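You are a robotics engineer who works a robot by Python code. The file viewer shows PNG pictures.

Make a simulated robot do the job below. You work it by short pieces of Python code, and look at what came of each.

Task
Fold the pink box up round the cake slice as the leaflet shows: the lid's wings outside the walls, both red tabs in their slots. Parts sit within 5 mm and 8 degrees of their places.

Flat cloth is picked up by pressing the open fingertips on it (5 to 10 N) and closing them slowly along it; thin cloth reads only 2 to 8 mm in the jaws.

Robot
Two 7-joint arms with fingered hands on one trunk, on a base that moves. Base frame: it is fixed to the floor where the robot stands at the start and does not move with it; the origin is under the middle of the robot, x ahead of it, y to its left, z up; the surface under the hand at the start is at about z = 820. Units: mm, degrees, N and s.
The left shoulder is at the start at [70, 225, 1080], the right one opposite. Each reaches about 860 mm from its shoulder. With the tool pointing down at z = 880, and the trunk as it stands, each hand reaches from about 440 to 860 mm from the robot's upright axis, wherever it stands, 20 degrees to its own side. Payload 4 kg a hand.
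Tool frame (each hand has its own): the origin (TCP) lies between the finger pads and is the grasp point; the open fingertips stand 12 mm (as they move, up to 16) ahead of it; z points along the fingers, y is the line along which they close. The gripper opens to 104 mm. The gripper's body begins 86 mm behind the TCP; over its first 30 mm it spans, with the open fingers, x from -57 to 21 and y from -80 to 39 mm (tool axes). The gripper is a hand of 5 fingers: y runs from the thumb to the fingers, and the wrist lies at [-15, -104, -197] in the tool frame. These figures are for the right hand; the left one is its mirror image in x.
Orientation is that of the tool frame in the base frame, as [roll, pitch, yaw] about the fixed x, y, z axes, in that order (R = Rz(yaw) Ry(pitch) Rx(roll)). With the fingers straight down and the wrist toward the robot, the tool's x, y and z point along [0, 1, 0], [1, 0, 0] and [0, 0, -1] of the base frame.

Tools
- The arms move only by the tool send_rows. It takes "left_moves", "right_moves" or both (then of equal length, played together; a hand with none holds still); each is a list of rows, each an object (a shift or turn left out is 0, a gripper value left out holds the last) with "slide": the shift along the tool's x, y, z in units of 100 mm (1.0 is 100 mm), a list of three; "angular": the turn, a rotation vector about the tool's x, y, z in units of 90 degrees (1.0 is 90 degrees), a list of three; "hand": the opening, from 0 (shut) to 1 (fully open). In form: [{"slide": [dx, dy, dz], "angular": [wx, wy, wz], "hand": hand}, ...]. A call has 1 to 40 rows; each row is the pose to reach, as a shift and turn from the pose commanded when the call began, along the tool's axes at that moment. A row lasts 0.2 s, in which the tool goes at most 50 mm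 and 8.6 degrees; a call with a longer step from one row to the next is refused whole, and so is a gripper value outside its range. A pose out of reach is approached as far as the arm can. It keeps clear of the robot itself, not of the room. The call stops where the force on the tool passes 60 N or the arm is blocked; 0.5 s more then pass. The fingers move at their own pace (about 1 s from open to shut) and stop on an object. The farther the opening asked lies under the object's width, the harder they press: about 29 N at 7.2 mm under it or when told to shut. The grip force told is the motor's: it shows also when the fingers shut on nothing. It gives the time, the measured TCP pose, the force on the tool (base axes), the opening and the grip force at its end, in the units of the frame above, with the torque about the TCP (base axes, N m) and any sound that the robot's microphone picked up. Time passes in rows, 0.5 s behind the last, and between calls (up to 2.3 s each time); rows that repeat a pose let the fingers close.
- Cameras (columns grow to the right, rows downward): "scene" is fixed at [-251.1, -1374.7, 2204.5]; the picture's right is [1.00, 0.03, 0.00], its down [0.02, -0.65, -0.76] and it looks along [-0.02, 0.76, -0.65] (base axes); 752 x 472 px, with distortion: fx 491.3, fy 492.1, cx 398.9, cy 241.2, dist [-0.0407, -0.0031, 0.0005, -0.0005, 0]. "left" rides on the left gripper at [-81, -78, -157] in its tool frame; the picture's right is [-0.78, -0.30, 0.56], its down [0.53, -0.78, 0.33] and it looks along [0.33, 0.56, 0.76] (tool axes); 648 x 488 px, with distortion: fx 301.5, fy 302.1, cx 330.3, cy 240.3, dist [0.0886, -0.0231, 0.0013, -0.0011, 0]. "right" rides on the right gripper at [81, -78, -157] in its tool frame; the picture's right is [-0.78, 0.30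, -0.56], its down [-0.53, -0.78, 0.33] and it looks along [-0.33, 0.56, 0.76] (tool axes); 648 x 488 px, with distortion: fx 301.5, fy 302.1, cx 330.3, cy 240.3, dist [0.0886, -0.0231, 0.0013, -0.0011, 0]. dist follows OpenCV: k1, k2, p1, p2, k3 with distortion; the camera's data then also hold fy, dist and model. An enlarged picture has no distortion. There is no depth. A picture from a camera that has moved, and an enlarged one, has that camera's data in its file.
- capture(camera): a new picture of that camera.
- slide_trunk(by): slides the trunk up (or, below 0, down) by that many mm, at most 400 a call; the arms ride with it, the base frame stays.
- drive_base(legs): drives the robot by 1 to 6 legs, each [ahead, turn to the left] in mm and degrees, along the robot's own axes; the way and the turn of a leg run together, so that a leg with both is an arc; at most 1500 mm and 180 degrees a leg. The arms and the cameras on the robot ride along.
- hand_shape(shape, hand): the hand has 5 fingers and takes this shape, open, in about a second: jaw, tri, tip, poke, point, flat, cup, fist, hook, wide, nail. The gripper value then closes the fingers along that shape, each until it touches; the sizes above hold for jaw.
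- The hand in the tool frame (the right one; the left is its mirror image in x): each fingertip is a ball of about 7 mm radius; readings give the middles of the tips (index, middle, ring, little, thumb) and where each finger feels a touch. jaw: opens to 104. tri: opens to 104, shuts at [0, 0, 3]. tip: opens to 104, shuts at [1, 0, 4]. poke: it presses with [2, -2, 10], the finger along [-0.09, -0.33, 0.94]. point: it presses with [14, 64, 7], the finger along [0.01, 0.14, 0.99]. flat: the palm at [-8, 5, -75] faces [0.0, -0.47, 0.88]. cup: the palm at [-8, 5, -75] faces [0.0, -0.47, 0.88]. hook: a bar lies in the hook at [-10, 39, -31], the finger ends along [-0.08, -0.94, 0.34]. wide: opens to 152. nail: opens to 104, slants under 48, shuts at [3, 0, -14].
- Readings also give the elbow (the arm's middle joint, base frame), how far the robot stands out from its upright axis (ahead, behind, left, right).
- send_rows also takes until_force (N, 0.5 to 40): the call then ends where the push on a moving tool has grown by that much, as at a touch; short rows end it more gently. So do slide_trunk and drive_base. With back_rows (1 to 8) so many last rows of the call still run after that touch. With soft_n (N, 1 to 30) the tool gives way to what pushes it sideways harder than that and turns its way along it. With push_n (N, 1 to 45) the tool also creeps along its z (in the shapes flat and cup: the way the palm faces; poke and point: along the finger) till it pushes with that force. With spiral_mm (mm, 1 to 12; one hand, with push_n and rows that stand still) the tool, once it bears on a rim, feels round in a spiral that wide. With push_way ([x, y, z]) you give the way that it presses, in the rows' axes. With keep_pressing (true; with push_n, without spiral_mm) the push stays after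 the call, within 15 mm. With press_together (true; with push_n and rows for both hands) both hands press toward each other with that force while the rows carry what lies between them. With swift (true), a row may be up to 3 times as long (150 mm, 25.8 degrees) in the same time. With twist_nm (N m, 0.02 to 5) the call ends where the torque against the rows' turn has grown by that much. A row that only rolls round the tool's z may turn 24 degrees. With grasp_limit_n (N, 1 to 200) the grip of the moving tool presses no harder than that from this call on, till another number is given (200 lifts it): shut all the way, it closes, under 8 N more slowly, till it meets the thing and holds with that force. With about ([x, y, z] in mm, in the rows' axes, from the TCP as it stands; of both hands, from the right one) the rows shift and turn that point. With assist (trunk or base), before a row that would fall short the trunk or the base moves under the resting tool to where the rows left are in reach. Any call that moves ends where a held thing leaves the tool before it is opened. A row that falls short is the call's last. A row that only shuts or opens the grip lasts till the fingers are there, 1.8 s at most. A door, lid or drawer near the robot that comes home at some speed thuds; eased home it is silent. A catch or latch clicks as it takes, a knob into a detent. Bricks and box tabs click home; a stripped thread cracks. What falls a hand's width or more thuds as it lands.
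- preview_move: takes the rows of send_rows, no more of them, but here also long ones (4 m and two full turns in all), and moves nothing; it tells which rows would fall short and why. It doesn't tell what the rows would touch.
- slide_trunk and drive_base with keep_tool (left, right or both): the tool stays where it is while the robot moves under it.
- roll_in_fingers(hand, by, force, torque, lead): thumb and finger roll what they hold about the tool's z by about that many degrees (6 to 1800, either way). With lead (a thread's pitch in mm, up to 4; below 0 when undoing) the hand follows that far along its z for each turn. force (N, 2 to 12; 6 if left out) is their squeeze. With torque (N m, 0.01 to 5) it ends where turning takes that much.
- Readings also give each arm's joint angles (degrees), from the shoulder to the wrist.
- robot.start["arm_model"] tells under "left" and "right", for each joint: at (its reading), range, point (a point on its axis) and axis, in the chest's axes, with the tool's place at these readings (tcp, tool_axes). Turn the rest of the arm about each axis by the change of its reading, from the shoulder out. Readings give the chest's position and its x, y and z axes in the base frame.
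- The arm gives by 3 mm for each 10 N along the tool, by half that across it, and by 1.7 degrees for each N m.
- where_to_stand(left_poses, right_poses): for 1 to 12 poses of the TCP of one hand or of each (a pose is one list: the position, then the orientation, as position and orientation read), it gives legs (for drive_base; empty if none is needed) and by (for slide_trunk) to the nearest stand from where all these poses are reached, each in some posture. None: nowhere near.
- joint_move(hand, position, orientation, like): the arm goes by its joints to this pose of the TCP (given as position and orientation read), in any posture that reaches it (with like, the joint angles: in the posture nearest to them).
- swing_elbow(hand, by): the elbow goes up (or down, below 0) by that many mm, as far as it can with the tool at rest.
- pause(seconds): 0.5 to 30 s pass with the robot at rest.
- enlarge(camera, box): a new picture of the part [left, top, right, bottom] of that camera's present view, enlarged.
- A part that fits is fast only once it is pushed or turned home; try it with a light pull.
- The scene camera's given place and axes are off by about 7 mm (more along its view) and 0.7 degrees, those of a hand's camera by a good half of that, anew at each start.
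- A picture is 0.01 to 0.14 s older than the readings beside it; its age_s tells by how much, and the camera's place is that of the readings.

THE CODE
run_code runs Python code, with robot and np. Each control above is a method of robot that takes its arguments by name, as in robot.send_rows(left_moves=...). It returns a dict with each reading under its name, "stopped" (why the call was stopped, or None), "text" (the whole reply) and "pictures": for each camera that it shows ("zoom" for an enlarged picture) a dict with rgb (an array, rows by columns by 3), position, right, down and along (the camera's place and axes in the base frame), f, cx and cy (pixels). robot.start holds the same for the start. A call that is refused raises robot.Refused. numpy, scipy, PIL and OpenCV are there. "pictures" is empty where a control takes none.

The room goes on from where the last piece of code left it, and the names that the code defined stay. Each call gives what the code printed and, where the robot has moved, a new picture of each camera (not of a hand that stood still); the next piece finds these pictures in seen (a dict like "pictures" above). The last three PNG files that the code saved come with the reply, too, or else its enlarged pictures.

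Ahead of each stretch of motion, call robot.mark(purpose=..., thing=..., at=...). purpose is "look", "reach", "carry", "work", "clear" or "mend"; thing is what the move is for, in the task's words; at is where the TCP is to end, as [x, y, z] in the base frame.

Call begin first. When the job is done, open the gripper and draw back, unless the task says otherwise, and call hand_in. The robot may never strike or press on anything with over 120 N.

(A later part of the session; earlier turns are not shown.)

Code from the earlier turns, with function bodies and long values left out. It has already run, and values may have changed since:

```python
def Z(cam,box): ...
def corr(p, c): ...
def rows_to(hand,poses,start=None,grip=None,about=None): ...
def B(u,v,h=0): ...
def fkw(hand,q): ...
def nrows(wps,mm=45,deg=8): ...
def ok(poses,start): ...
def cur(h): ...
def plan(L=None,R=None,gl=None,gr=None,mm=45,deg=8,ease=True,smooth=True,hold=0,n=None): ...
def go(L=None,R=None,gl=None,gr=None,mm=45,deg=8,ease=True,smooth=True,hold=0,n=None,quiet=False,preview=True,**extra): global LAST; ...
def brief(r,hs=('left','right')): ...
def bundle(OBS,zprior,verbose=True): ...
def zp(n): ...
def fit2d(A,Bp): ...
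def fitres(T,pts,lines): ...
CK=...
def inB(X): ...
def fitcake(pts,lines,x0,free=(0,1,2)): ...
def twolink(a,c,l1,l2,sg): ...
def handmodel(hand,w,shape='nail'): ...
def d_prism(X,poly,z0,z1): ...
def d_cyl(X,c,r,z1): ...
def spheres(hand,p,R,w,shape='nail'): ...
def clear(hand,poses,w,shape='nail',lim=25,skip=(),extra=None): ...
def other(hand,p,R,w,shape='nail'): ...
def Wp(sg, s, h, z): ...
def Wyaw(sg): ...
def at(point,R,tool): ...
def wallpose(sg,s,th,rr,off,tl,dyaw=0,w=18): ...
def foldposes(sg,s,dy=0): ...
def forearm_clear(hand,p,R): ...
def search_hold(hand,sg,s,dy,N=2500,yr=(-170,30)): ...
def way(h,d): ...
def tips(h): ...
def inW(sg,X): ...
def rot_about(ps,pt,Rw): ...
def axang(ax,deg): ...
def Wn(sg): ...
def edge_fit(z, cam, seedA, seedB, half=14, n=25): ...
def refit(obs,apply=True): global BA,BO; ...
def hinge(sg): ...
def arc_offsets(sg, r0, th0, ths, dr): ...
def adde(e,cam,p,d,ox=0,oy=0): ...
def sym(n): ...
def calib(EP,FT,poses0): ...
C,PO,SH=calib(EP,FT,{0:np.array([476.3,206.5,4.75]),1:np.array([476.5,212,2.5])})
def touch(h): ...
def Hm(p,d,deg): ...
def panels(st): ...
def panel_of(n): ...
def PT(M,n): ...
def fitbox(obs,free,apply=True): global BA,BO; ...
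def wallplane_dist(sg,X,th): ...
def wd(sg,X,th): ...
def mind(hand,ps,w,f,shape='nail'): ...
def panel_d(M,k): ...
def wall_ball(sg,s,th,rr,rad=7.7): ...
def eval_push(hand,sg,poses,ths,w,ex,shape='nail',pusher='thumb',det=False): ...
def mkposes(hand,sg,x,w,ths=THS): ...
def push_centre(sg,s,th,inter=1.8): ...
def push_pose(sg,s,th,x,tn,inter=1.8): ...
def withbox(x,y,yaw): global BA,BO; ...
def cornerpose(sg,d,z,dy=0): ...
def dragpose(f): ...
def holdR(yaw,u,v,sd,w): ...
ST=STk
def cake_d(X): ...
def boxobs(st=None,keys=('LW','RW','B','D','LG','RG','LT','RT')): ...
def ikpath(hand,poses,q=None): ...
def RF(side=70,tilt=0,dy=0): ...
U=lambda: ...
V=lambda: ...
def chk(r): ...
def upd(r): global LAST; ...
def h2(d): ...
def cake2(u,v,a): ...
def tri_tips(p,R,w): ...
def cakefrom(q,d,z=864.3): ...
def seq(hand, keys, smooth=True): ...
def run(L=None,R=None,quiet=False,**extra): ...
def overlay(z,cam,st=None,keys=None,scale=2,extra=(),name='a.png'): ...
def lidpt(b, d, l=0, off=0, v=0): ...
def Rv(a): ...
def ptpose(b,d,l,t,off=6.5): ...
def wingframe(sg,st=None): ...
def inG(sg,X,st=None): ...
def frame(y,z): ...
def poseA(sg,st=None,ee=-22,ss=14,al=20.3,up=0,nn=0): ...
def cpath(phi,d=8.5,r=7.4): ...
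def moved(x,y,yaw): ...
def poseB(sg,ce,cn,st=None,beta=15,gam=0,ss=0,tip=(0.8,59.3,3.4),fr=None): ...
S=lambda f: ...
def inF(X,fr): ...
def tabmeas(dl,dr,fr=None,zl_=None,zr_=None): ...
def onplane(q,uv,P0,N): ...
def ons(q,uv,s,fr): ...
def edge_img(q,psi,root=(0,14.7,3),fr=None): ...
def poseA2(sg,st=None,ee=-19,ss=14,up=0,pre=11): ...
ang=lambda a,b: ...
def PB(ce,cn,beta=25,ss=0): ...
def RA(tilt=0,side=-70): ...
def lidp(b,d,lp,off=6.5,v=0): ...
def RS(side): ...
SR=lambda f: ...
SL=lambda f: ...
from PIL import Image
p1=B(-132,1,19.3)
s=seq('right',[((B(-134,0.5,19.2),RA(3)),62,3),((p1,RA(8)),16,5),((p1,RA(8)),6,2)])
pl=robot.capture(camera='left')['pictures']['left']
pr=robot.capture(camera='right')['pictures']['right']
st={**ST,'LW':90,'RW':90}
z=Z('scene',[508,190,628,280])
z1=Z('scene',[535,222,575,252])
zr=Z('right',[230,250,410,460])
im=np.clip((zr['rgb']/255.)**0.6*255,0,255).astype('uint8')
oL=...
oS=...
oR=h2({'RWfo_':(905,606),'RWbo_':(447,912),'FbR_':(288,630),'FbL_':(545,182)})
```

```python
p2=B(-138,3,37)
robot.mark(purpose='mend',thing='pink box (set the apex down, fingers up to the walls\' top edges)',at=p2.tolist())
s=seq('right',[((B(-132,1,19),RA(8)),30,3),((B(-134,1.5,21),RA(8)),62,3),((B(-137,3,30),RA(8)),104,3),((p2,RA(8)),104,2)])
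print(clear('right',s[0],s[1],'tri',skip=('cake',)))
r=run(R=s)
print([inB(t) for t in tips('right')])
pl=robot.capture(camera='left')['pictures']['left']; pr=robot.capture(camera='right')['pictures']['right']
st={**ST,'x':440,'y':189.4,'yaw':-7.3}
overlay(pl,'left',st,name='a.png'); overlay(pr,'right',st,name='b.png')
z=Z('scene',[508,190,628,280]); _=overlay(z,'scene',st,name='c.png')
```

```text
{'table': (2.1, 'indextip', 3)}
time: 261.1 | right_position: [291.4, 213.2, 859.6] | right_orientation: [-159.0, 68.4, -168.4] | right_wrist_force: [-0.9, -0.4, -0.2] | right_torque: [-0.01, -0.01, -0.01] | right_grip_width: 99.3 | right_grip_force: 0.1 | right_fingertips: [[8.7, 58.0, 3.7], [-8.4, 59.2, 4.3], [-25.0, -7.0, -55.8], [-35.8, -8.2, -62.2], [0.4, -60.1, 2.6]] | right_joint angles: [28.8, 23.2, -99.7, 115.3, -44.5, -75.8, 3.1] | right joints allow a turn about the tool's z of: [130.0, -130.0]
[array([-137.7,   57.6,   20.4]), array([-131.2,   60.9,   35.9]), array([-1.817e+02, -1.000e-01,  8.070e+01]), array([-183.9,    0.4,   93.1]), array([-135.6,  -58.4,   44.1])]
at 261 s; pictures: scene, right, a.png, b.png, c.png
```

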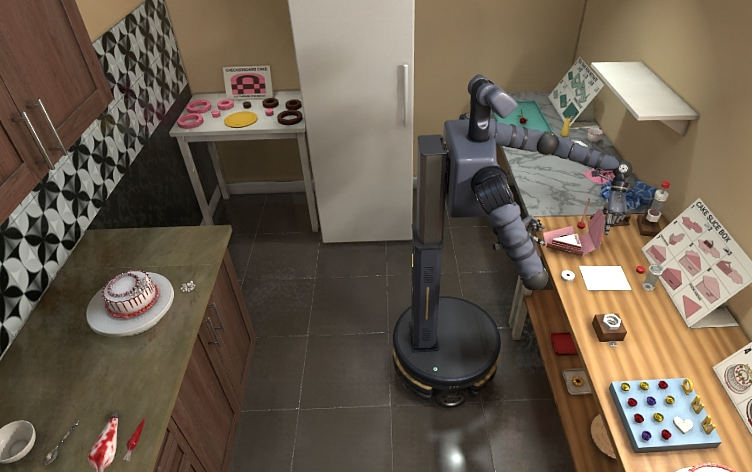

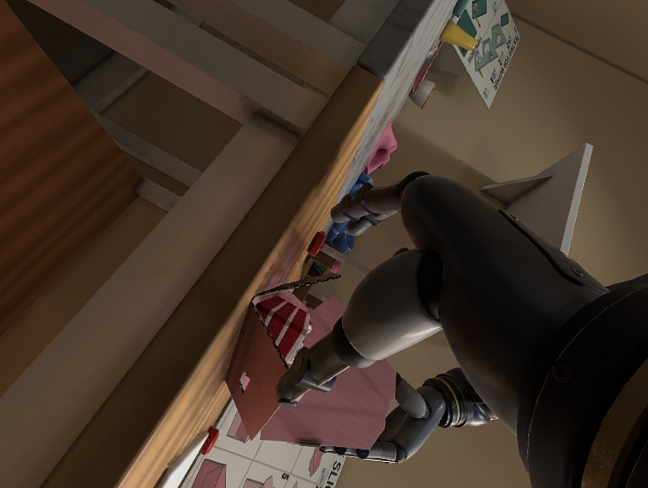

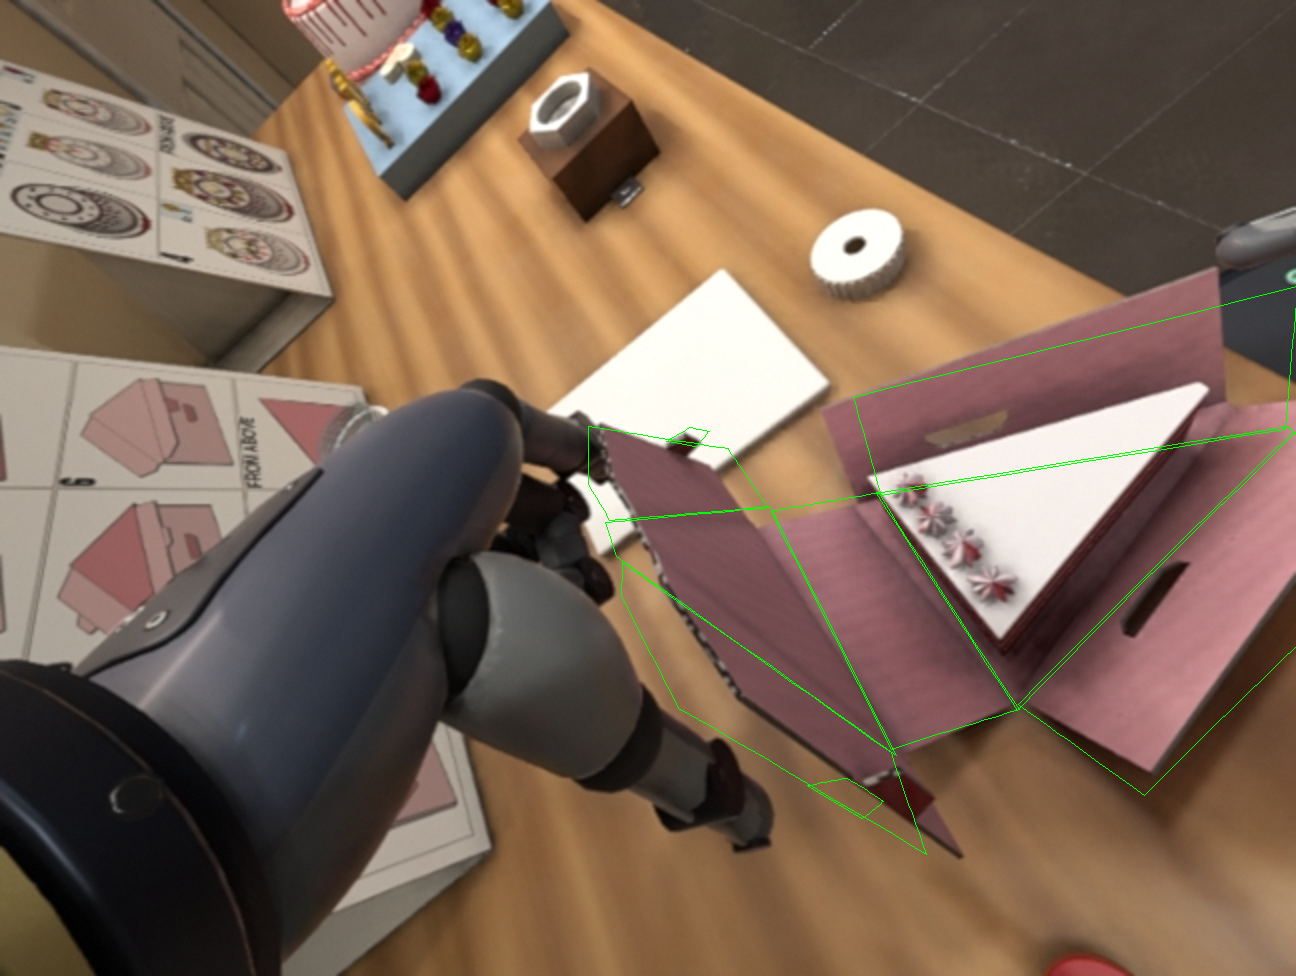

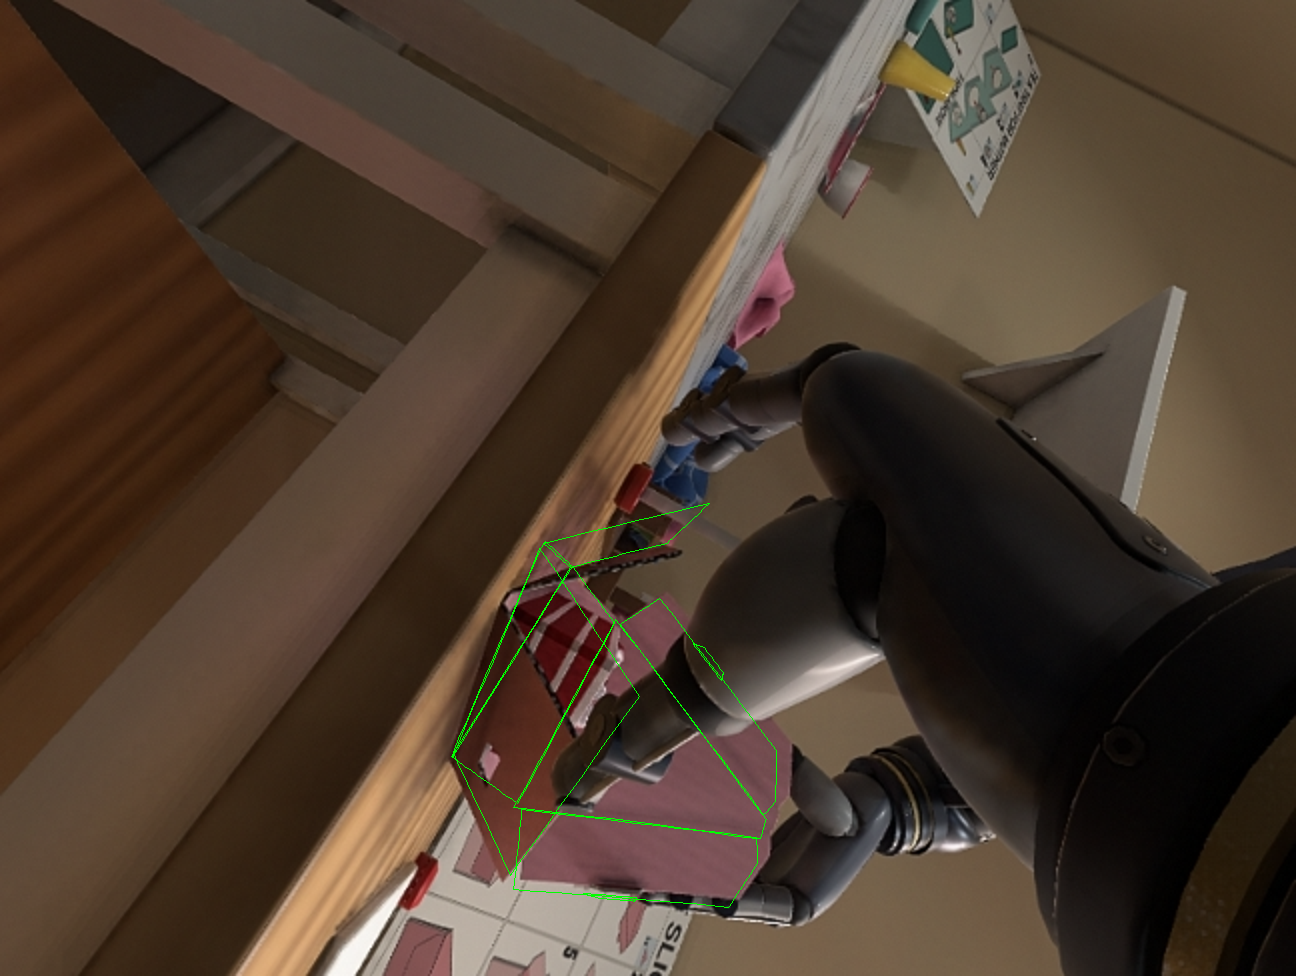

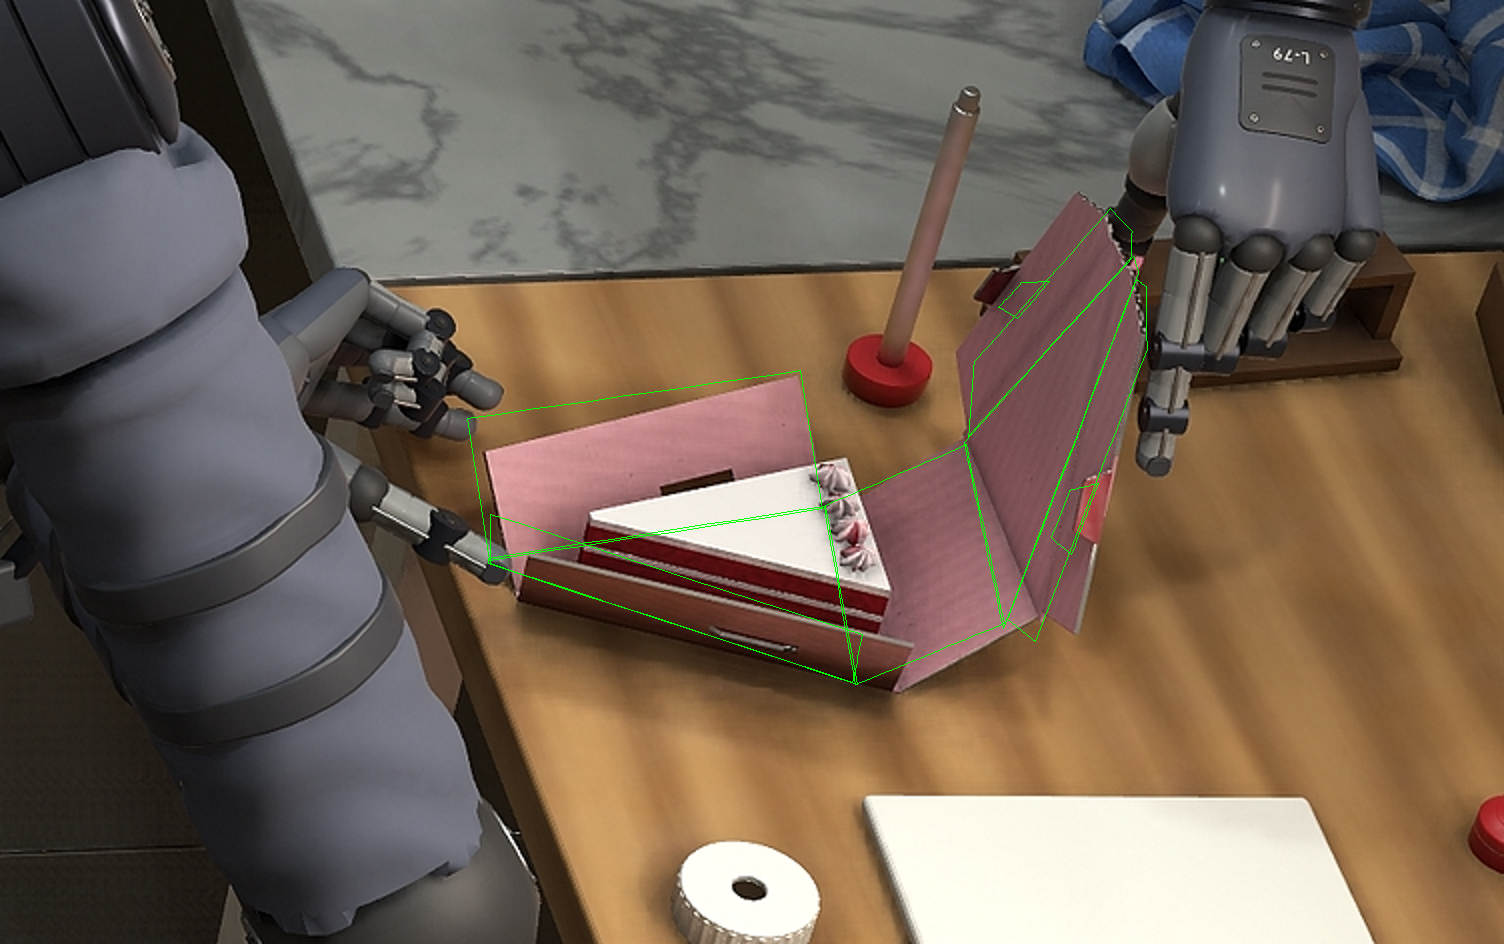

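```python
oL=h2({'RWbo':(821,409),'RWfo':(1217,267),'FbR':(858,503),'FbL':(1019,705),'LWbo':(1150,773),'BkL':(893,747),'LGbo':(962,857),'RGbo':(713,470),'RGfo':(600,424),'LGfo':(741,697)})
oS=h2({'LWfo':(486,452),'LWbo':(798,376),'RWfo':(528,556),'RWbo_':(913,644),'FbR_':(898,692),'apexR_':(518,600),'LidL':(966,440),'RGbo_':(1077,632),'LGfo':(1079,194)})
oR=h2({'LWfo':(680,553),'apexL_':(503,596),'FbR_':(452,756),'RWbo_':(508,878)})
ST['pitch']=0
fitbox([(z,'scene',oS,0,0)],['x','y','yaw','B','D','LW','RW'],apply=False)
fitbox([(pr,'right',oR,0,0)],['x','y','yaw'],apply=False)
fitbox([(pl,'left',oL,0,0)],['x','y','yaw','B','D','LW','RW'])
print(CK)
ql=corr(pl,C['left'])
zl=Z('left',[400,120,648,400]); im=overlay(zl,'left',name='a.png')
overlay(pr,'right',name='b.png'); _=overlay(z,'scene',name='c.png')
```

```text
{'x': '448.7±0.4', 'y': '187.2±0.6', 'yaw': '-0.1±0.3', 'B': '40.2±1.1', 'D': '46.4±1.2', 'LW': '48.1±1.2', 'RW': '57.7±1.4'} res [0.1, -0.3, -0.1, -0.1, 0.5, -1.9, -0.2, 2.7, -0.2, 0.6, -0.6, -0.0, -0.4, -2.3, 3.1, 1.3, -0.1, -0.2]
{'x': '444.2±2.8', 'y': '189.7±0.5', 'yaw': '1.6±0.5'} res [1.2, 1.1, 0.4, -0.1, -0.7, -0.7, -2.2, -0.3]
{'x': '444.6±0.2', 'y': '187.4±0.2', 'yaw': '-0.5±0.1', 'B': '41.6±0.8', 'D': '44.6±1.0', 'LW': '48.1±0.6', 'RW': '55.8±1.1'} res [0.7, -0.7, -0.0, 1.0, -1.5, -0.2, -0.2, -0.6, 0.3, -0.4, 5.3, 3.6, -0.5, 0.2, -1.2, -1.9, 0.4, 0.1, 0.1, 0.3]
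{'TL': (-70.4, 2, 42), 'TR': (-70.4, -2, 42), 'BL': (38, 40.8, 42), 'BR': (38, -40.8, 42), 'tl': (-70.4, 2, 0), 'tr': (-70.4, -2, 0), 'bl': (38, 40.8, 0), 'br': (38, -40.8, 0)}
at 261 s; pictures: a.png, b.png, c.png
```

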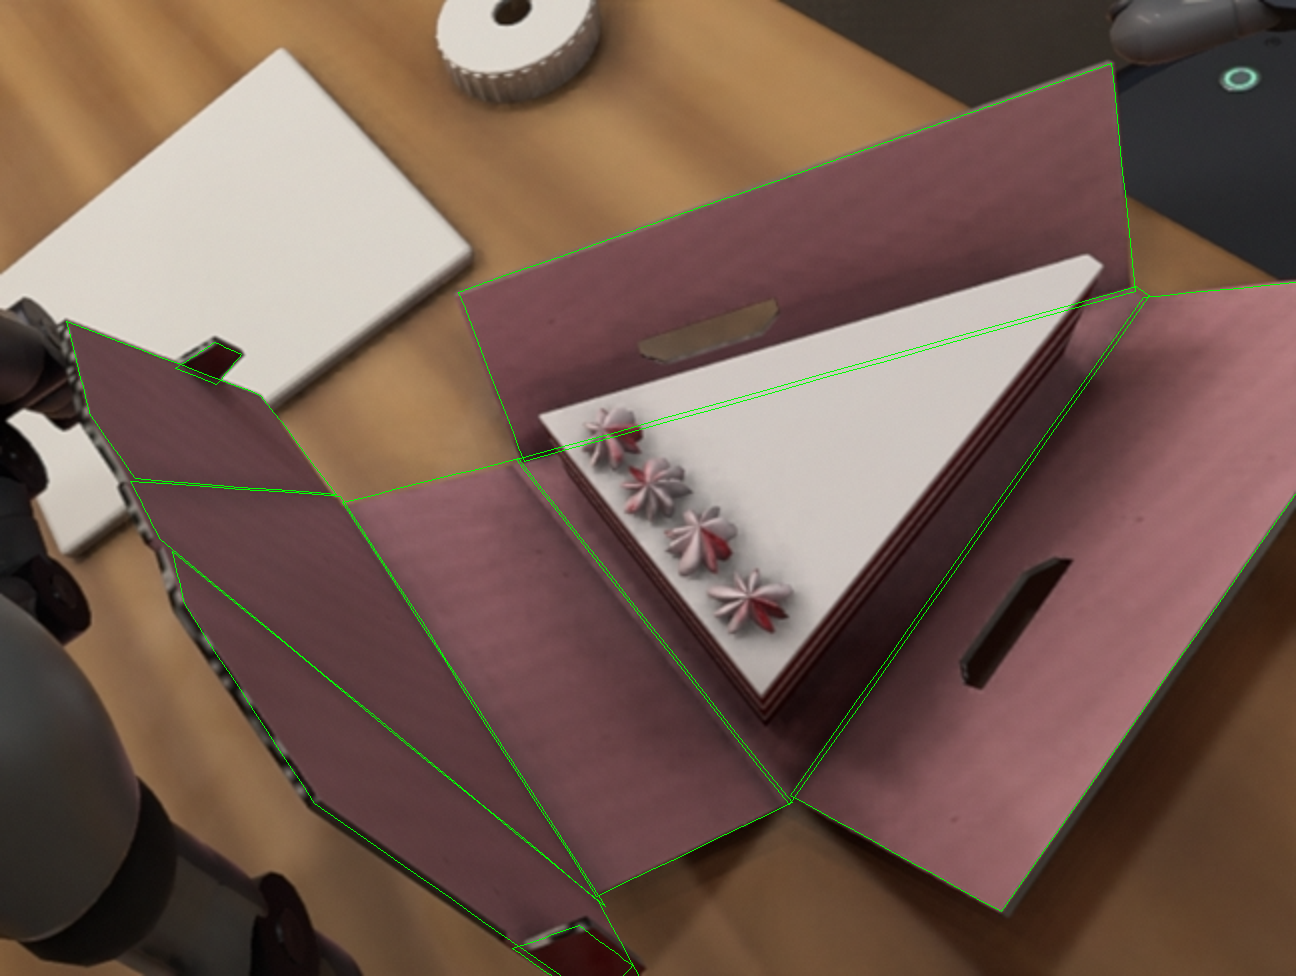

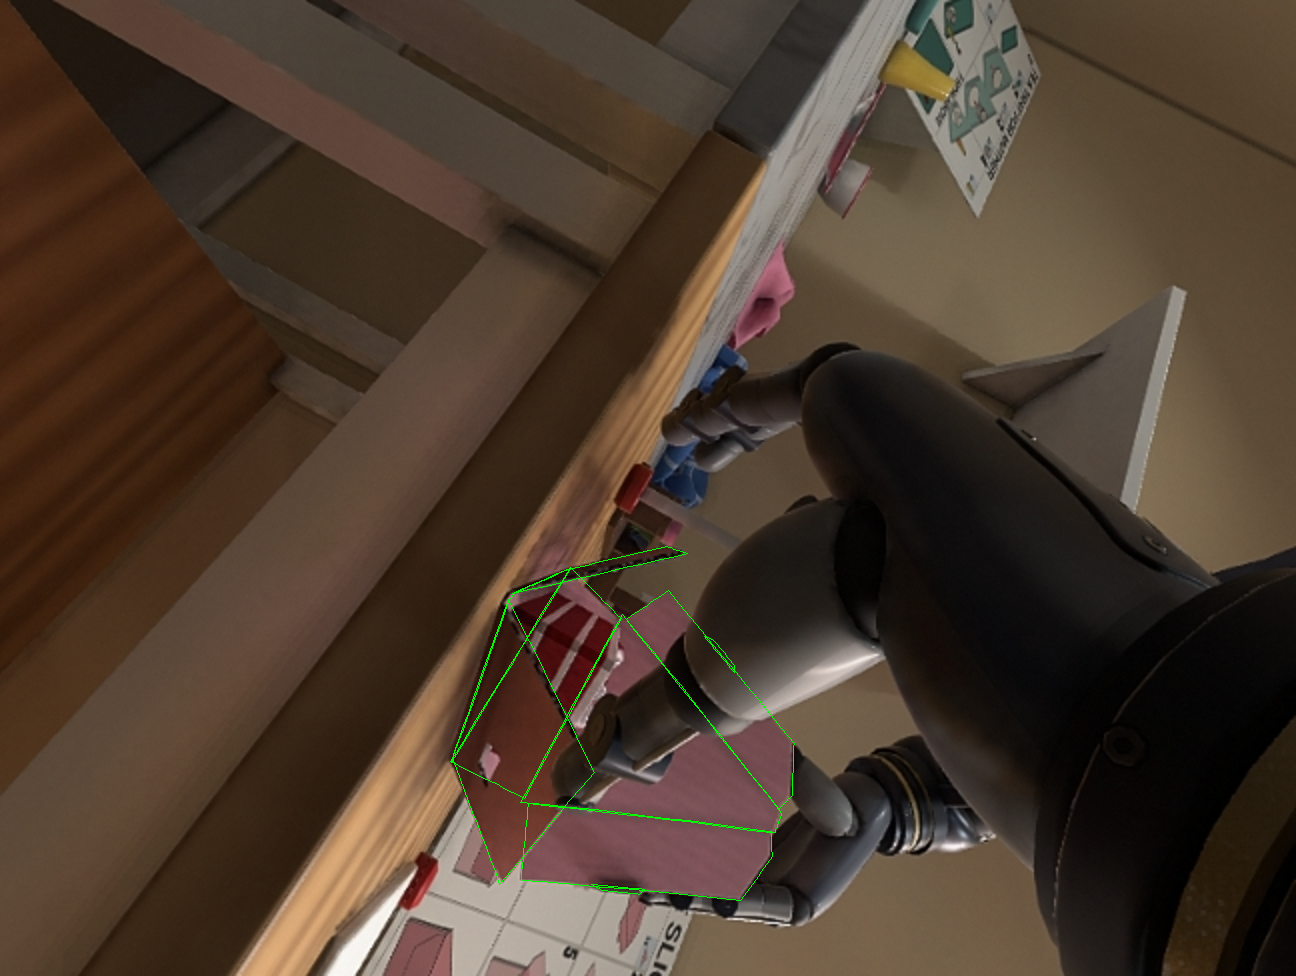

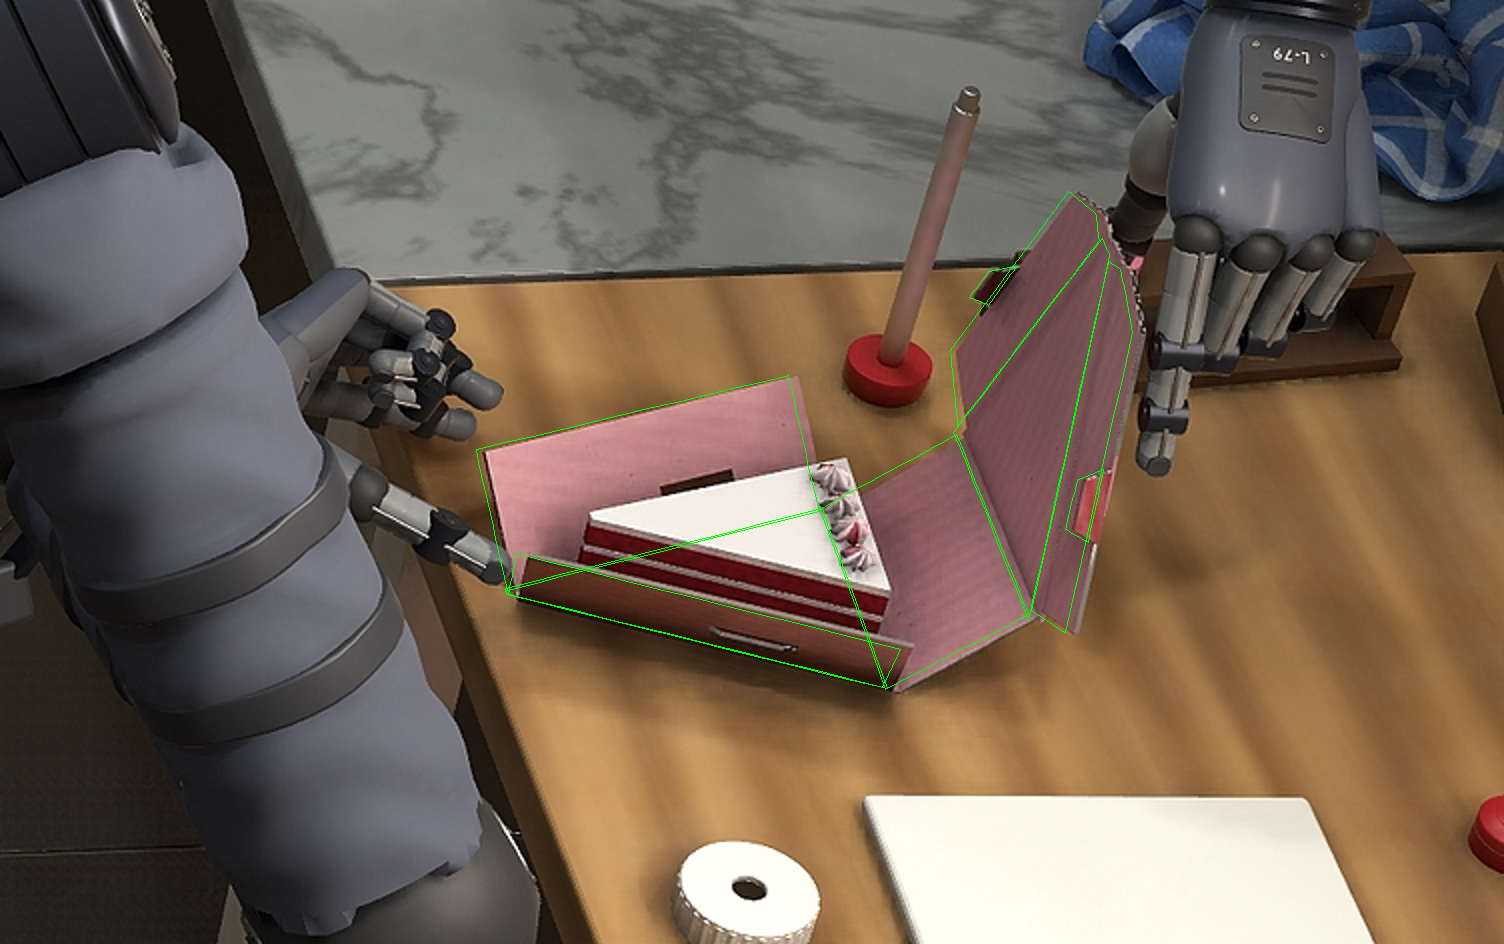

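```python
cakefrom(corr(zl,C['left']),h2({'BR':(539,415),'BL':(762,693),'TR':(1088,254),'TL':(1104,265)}))
cakefrom(corr(z,C['scene']),h2({'BL':(847,459),'BR':(890,589),'TL':(590,512),'TR':(591,518)}))
print([inB(t) for t in tips('right')],[inB(t) for t in tips('left')])
```

```text
cake [-46.   -1.2  -1.3] [-0.2  0.3  0.2 -0.1 -0.1 -0.2  0.1  0. ]
cake [-42.9  -2.6  -1.3] [-0.1  0.6  0.1 -0.7 -0.1  0.2  0.1 -0.1]
[array([-145.5,   80.3,   20.4]), array([-138.6,   82.8,   35.9]), array([-196.8,   29.1,   80.7]), array([-199. ,   29.9,   93.1]), array([-159. ,  -34.9,   44.1])] [array([ 68.5, -62.9, 127.6]), array([ 89.8,  -3.8, 176.1]), array([106.6,  -1.3, 182.5]), array([117.8,  -2.5, 187.2]), array([ 81.7,  52.9, 128.7])]
at 261 s; pictures: none, as the robot has not moved
```

```python
def LP(b,d,lp,side=0,off=6.5,v=0):
    R=RS(side); return (lidp(b,d,lp,off,v)-R@np.array([0,0,3.])-np.array([0.8,0.8,0]),R)
b0,d0=ST['B'],ST['D']
kl=[(LP(b0,d0,91,-6,9),90,3),(LP(57,54,89,-4),88,4),(LP(71,64,86,-2),88,4),(LP(71,64,86,-2),88,8)]
sL=seq('left',kl)
kr=[((B(-156,6,37.5),RA(8)),104,3),((B(-136,5.5,37.5),RA(8)),104,4),((B(-134,4.5,37),RA(8)),80,3),((B(-130,2,36),RA(8)),46,4),((B(-127,1,30),RA(8)),14,4),((B(-127,1,29),RA(8)),8,1)]
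sR=seq('right',kr)
print(len(sL[0]),len(sR[0]))
for (p,R),w,st in [(kl[0][0],90,{}),(kl[1][0],88,{'B':57,'D':54}),(kl[2][0],88,{'B':71,'D':64})]:
    print(inB(p),clear('left',[(p,R)],w,'tip',extra=boxobs({**ST,**st}),skip=('cake',)))
for i in range(0,len(sR[0])):
    print(i,inB(sR[0][i][0]),round(sR[1][i]),clear('right',[sR[0][i]],sR[1][i],'tri',lim=12,extra={**boxobs(ST,('LW','RW')),**other('left',*sL[0][i],sL[1][i],'tip')},skip=('cake',)))
print(robot.preview_move(left_moves=rows_to('left',sL[0],cur('left'),sL[1]/104),right_moves=rows_to('right',sR[0],cur('right'),sR[1]/104))['text'])
```

```text
19 19
[ 61.   -0.8 132.5] {'D': (10.6, 'curl', 0), 'LG': (-0.3, 'thumb2', 0), 'RG': (-0.8, 'index3', 0), 'LT': (10.0, 'thumbtip', 0), 'RT': (8.5, 'indextip', 0)}
[  7.8  -0.8 138.8] {'D': (18.9, 'thumbtip', 0), 'LG': (-1.2, 'thumbtip', 0), 'RG': (-2.1, 'indextip', 0), 'LT': (8.5, 'thumbtip', 0), 'RT': (7.2, 'indextip', 0)}
[-36.3  -0.8 125.7] {'D': (18.0, 'thumbtip', 0), 'LG': (-1.1, 'thumbtip', 0), 'RG': (-1.7, 'indextip', 0), 'LT': (7.4, 'thumbtip', 0), 'RT': (6.2, 'indextip', 0)}
0 [-155.2   16.8   37.2] 101 {'RW': (4.0, 'thumbtip', 0)}
1 [-155.9    9.3   37.4] 102 {'RW': (10.0, 'thumbtip', 0)}
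2 [-156.     6.    37.5] 104 {}
3 [-153.1    5.8   37.5] 104 {'RW': (12.0, 'thumbtip', 0)}
4 [-146.6    5.7   37.5] 104 {'RW': (9.8, 'thumbtip', 0)}
5 [-139.8    5.6   37.5] 104 {'RW': (7.4, 'thumbtip', 0)}
6 [-136.     5.5   37.5] 104 {'LW': (10.8, 'indextip', 0), 'RW': (6.2, 'thumbtip', 0)}
7 [-135.2    5.2   37.4] 96 {'LW': (6.6, 'indextip', 0), 'RW': (2.6, 'thumbtip', 0)}
8 [-134.6    4.9   37.2] 88 {'LW': (2.5, 'indextip', 0), 'RW': (-0.5, 'thumbtip', 0)}
9 [-134.     4.5   37. ] 80 {'LW': (-1.4, 'indextip', 0), 'RW': (-3.1, 'thumb', 0)}
10 [-133.1    3.9   36.8] 72 {'LW': (-5.3, 'indextip', 0), 'RW': (-6.3, 'thumb', 0)}
11 [-132.     3.2   36.6] 63 {'LW': (-8.3, 'index', 0), 'RW': (-8.6, 'thumb', 0)}
12 [-131.     2.5   36.4] 54 {'LW': (-7.7, 'index3', 0), 'RW': (-7.6, 'thumb2', 0)}
13 [-130.    2.   36.] 46 {'LW': (-6.3, 'indextip', 0), 'RW': (-6.4, 'thumb2', 0)}
14 [-129.     1.6   35. ] 38 {'LW': (-8.5, 'index3', 0), 'RW': (-5.0, 'thumb2', 0)}
15 [-128.1    1.3   33.4] 30 {'LW': (-9.2, 'index3', 0), 'RW': (-3.8, 'thumb2', 0)}
16 [-127.3    1.1   31.5] 22 {'LW': (-6.9, 'index3', 0), 'RW': (-2.6, 'thumb2', 0)}
17 [-127.    1.   30.] 14 {'LW': (-4.7, 'index3', 0), 'RW': (-1.2, 'thumb2', 0)}
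18 [-127.    1.   29.] 8 {'LW': (-3.0, 'index3', 0), 'RW': (0.1, 'thumb2', 0)}
every row is in reach
left fingertips at the last pose, as now bent (base frame): [[408.0, 130.0, 947.0], [419.0, 192.0, 996.0], [436.0, 196.0, 1003.0], [447.0, 196.0, 1009.0], [409.0, 247.0, 948.0]]
right fingertips at the last pose, as now bent (base frame): [[317.0, 245.0, 834.0], [323.0, 248.0, 849.0], [273.0, 187.0, 895.0], [271.0, 188.0, 907.0], [318.0, 129.0, 859.0]]
at 261 s; pictures: scene
```

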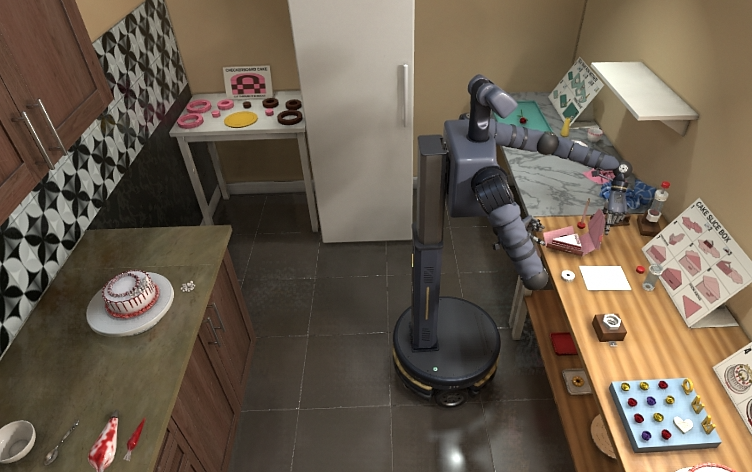

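```python
kl=[(LP(b0,d0,91,-6,10),90,3),(LP(57,54,89,-4),88,4),(LP(71,64,86,-2),88,3),(LP(71,64,86,-2),88,10)]
sL=seq('left',kl)
kr=[((B(-156,6,34),RA(5)),104,3),((B(-135,5,32.5),RA(3)),104,4),((B(-133,4.5,32.5),RA(3)),82,3),((B(-130,2.5,33),RA(5)),48,5),((B(-127,1,30),RA(8)),14,4),((B(-127,1,29),RA(8)),8,1)]
sR=seq('right',kr)
robot.mark(purpose='work',thing='pink box: lean the lid forward and pinch the walls upright',at=B(-127,1,29).tolist())
r=run(L=sL,R=sR)
print([inB(t) for t in tips('right')],[inB(t) for t in tips('left')])
pl=robot.capture(camera='left')['pictures']['left']; pr=robot.capture(camera='right')['pictures']['right']
st={**ST,'LW':90,'RW':90,'B':71,'D':64}
overlay(pl,'left',st,name='a.png'); overlay(pr,'right',st,name='b.png')
z=Z('scene',[508,190,628,280]); _=overlay(z,'scene',st,name='c.png')
```

```text
time: 263.6 | left_position: [423.2, 188.7, 954.3] | left_orientation: [-179.6, 2.7, -0.1] | left_wrist_force: [0.3, -0.3, -0.7] | left_torque: [-0.01, 0.01, -0.03] | left_grip_width: 87.3 | left_grip_force: 0.1 | left_fingertips: [[0.3, 51.0, 4.4], [9.2, -3.1, -46.9], [25.0, -7.1, -55.0], [37.2, -7.4, -61.1], [0.2, -51.1, 3.0]] | left_joint angles: [76.2, 23.9, -88.7, 84.4, 103.9, -57.0, -42.8] | right_position: [310.2, 191.3, 854.4] | right_orientation: [-171.7, 69.5, -172.6] | right_wrist_force: [0.5, 0.4, 0.2] | right_torque: [0.03, -0.01, 0.05] | right_grip_width: 82.3 | right_grip_force: 7.9 | right_fingertips: [[9.0, 47.1, 3.9], [-9.5, 47.0, 3.8], [-25.2, -6.7, -54.2], [-37.2, -8.0, -60.9], [-0.1, -47.8, 2.6]] | right_joint angles: [33.2, 32.9, -101.8, 116.8, -48.4, -61.9, 12.6] | left joints allow a turn about the tool's z of: [130.0, -200.0] | right joints allow a turn about the tool's z of: [170.0, -150.0] | stopped in row 11 (left hand): the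 held thing left the tool; the commanded pose is now the measured one
STOPPED stopped in row 11 (left hand): the held thing left the tool; the commanded pose is now the measured one
[array([-133.9,   49.4,   20. ]), array([-127.6,   50.2,   37.4]), array([-176.4,   -1.7,   74.9]), array([-178.5,   -2.4,   88.6]), array([-131.8,  -44.9,   33.8])] [array([-21. , -49.8, 127.3]), array([-10. ,   4.1, 178.5]), array([  6.2,   8.1, 185.9]), array([ 18.7,   8.4, 191.4]), array([-21.6,  52.3, 129.5])]
at 264 s; pictures: scene, right, left, a.png, b.png, c.png
```

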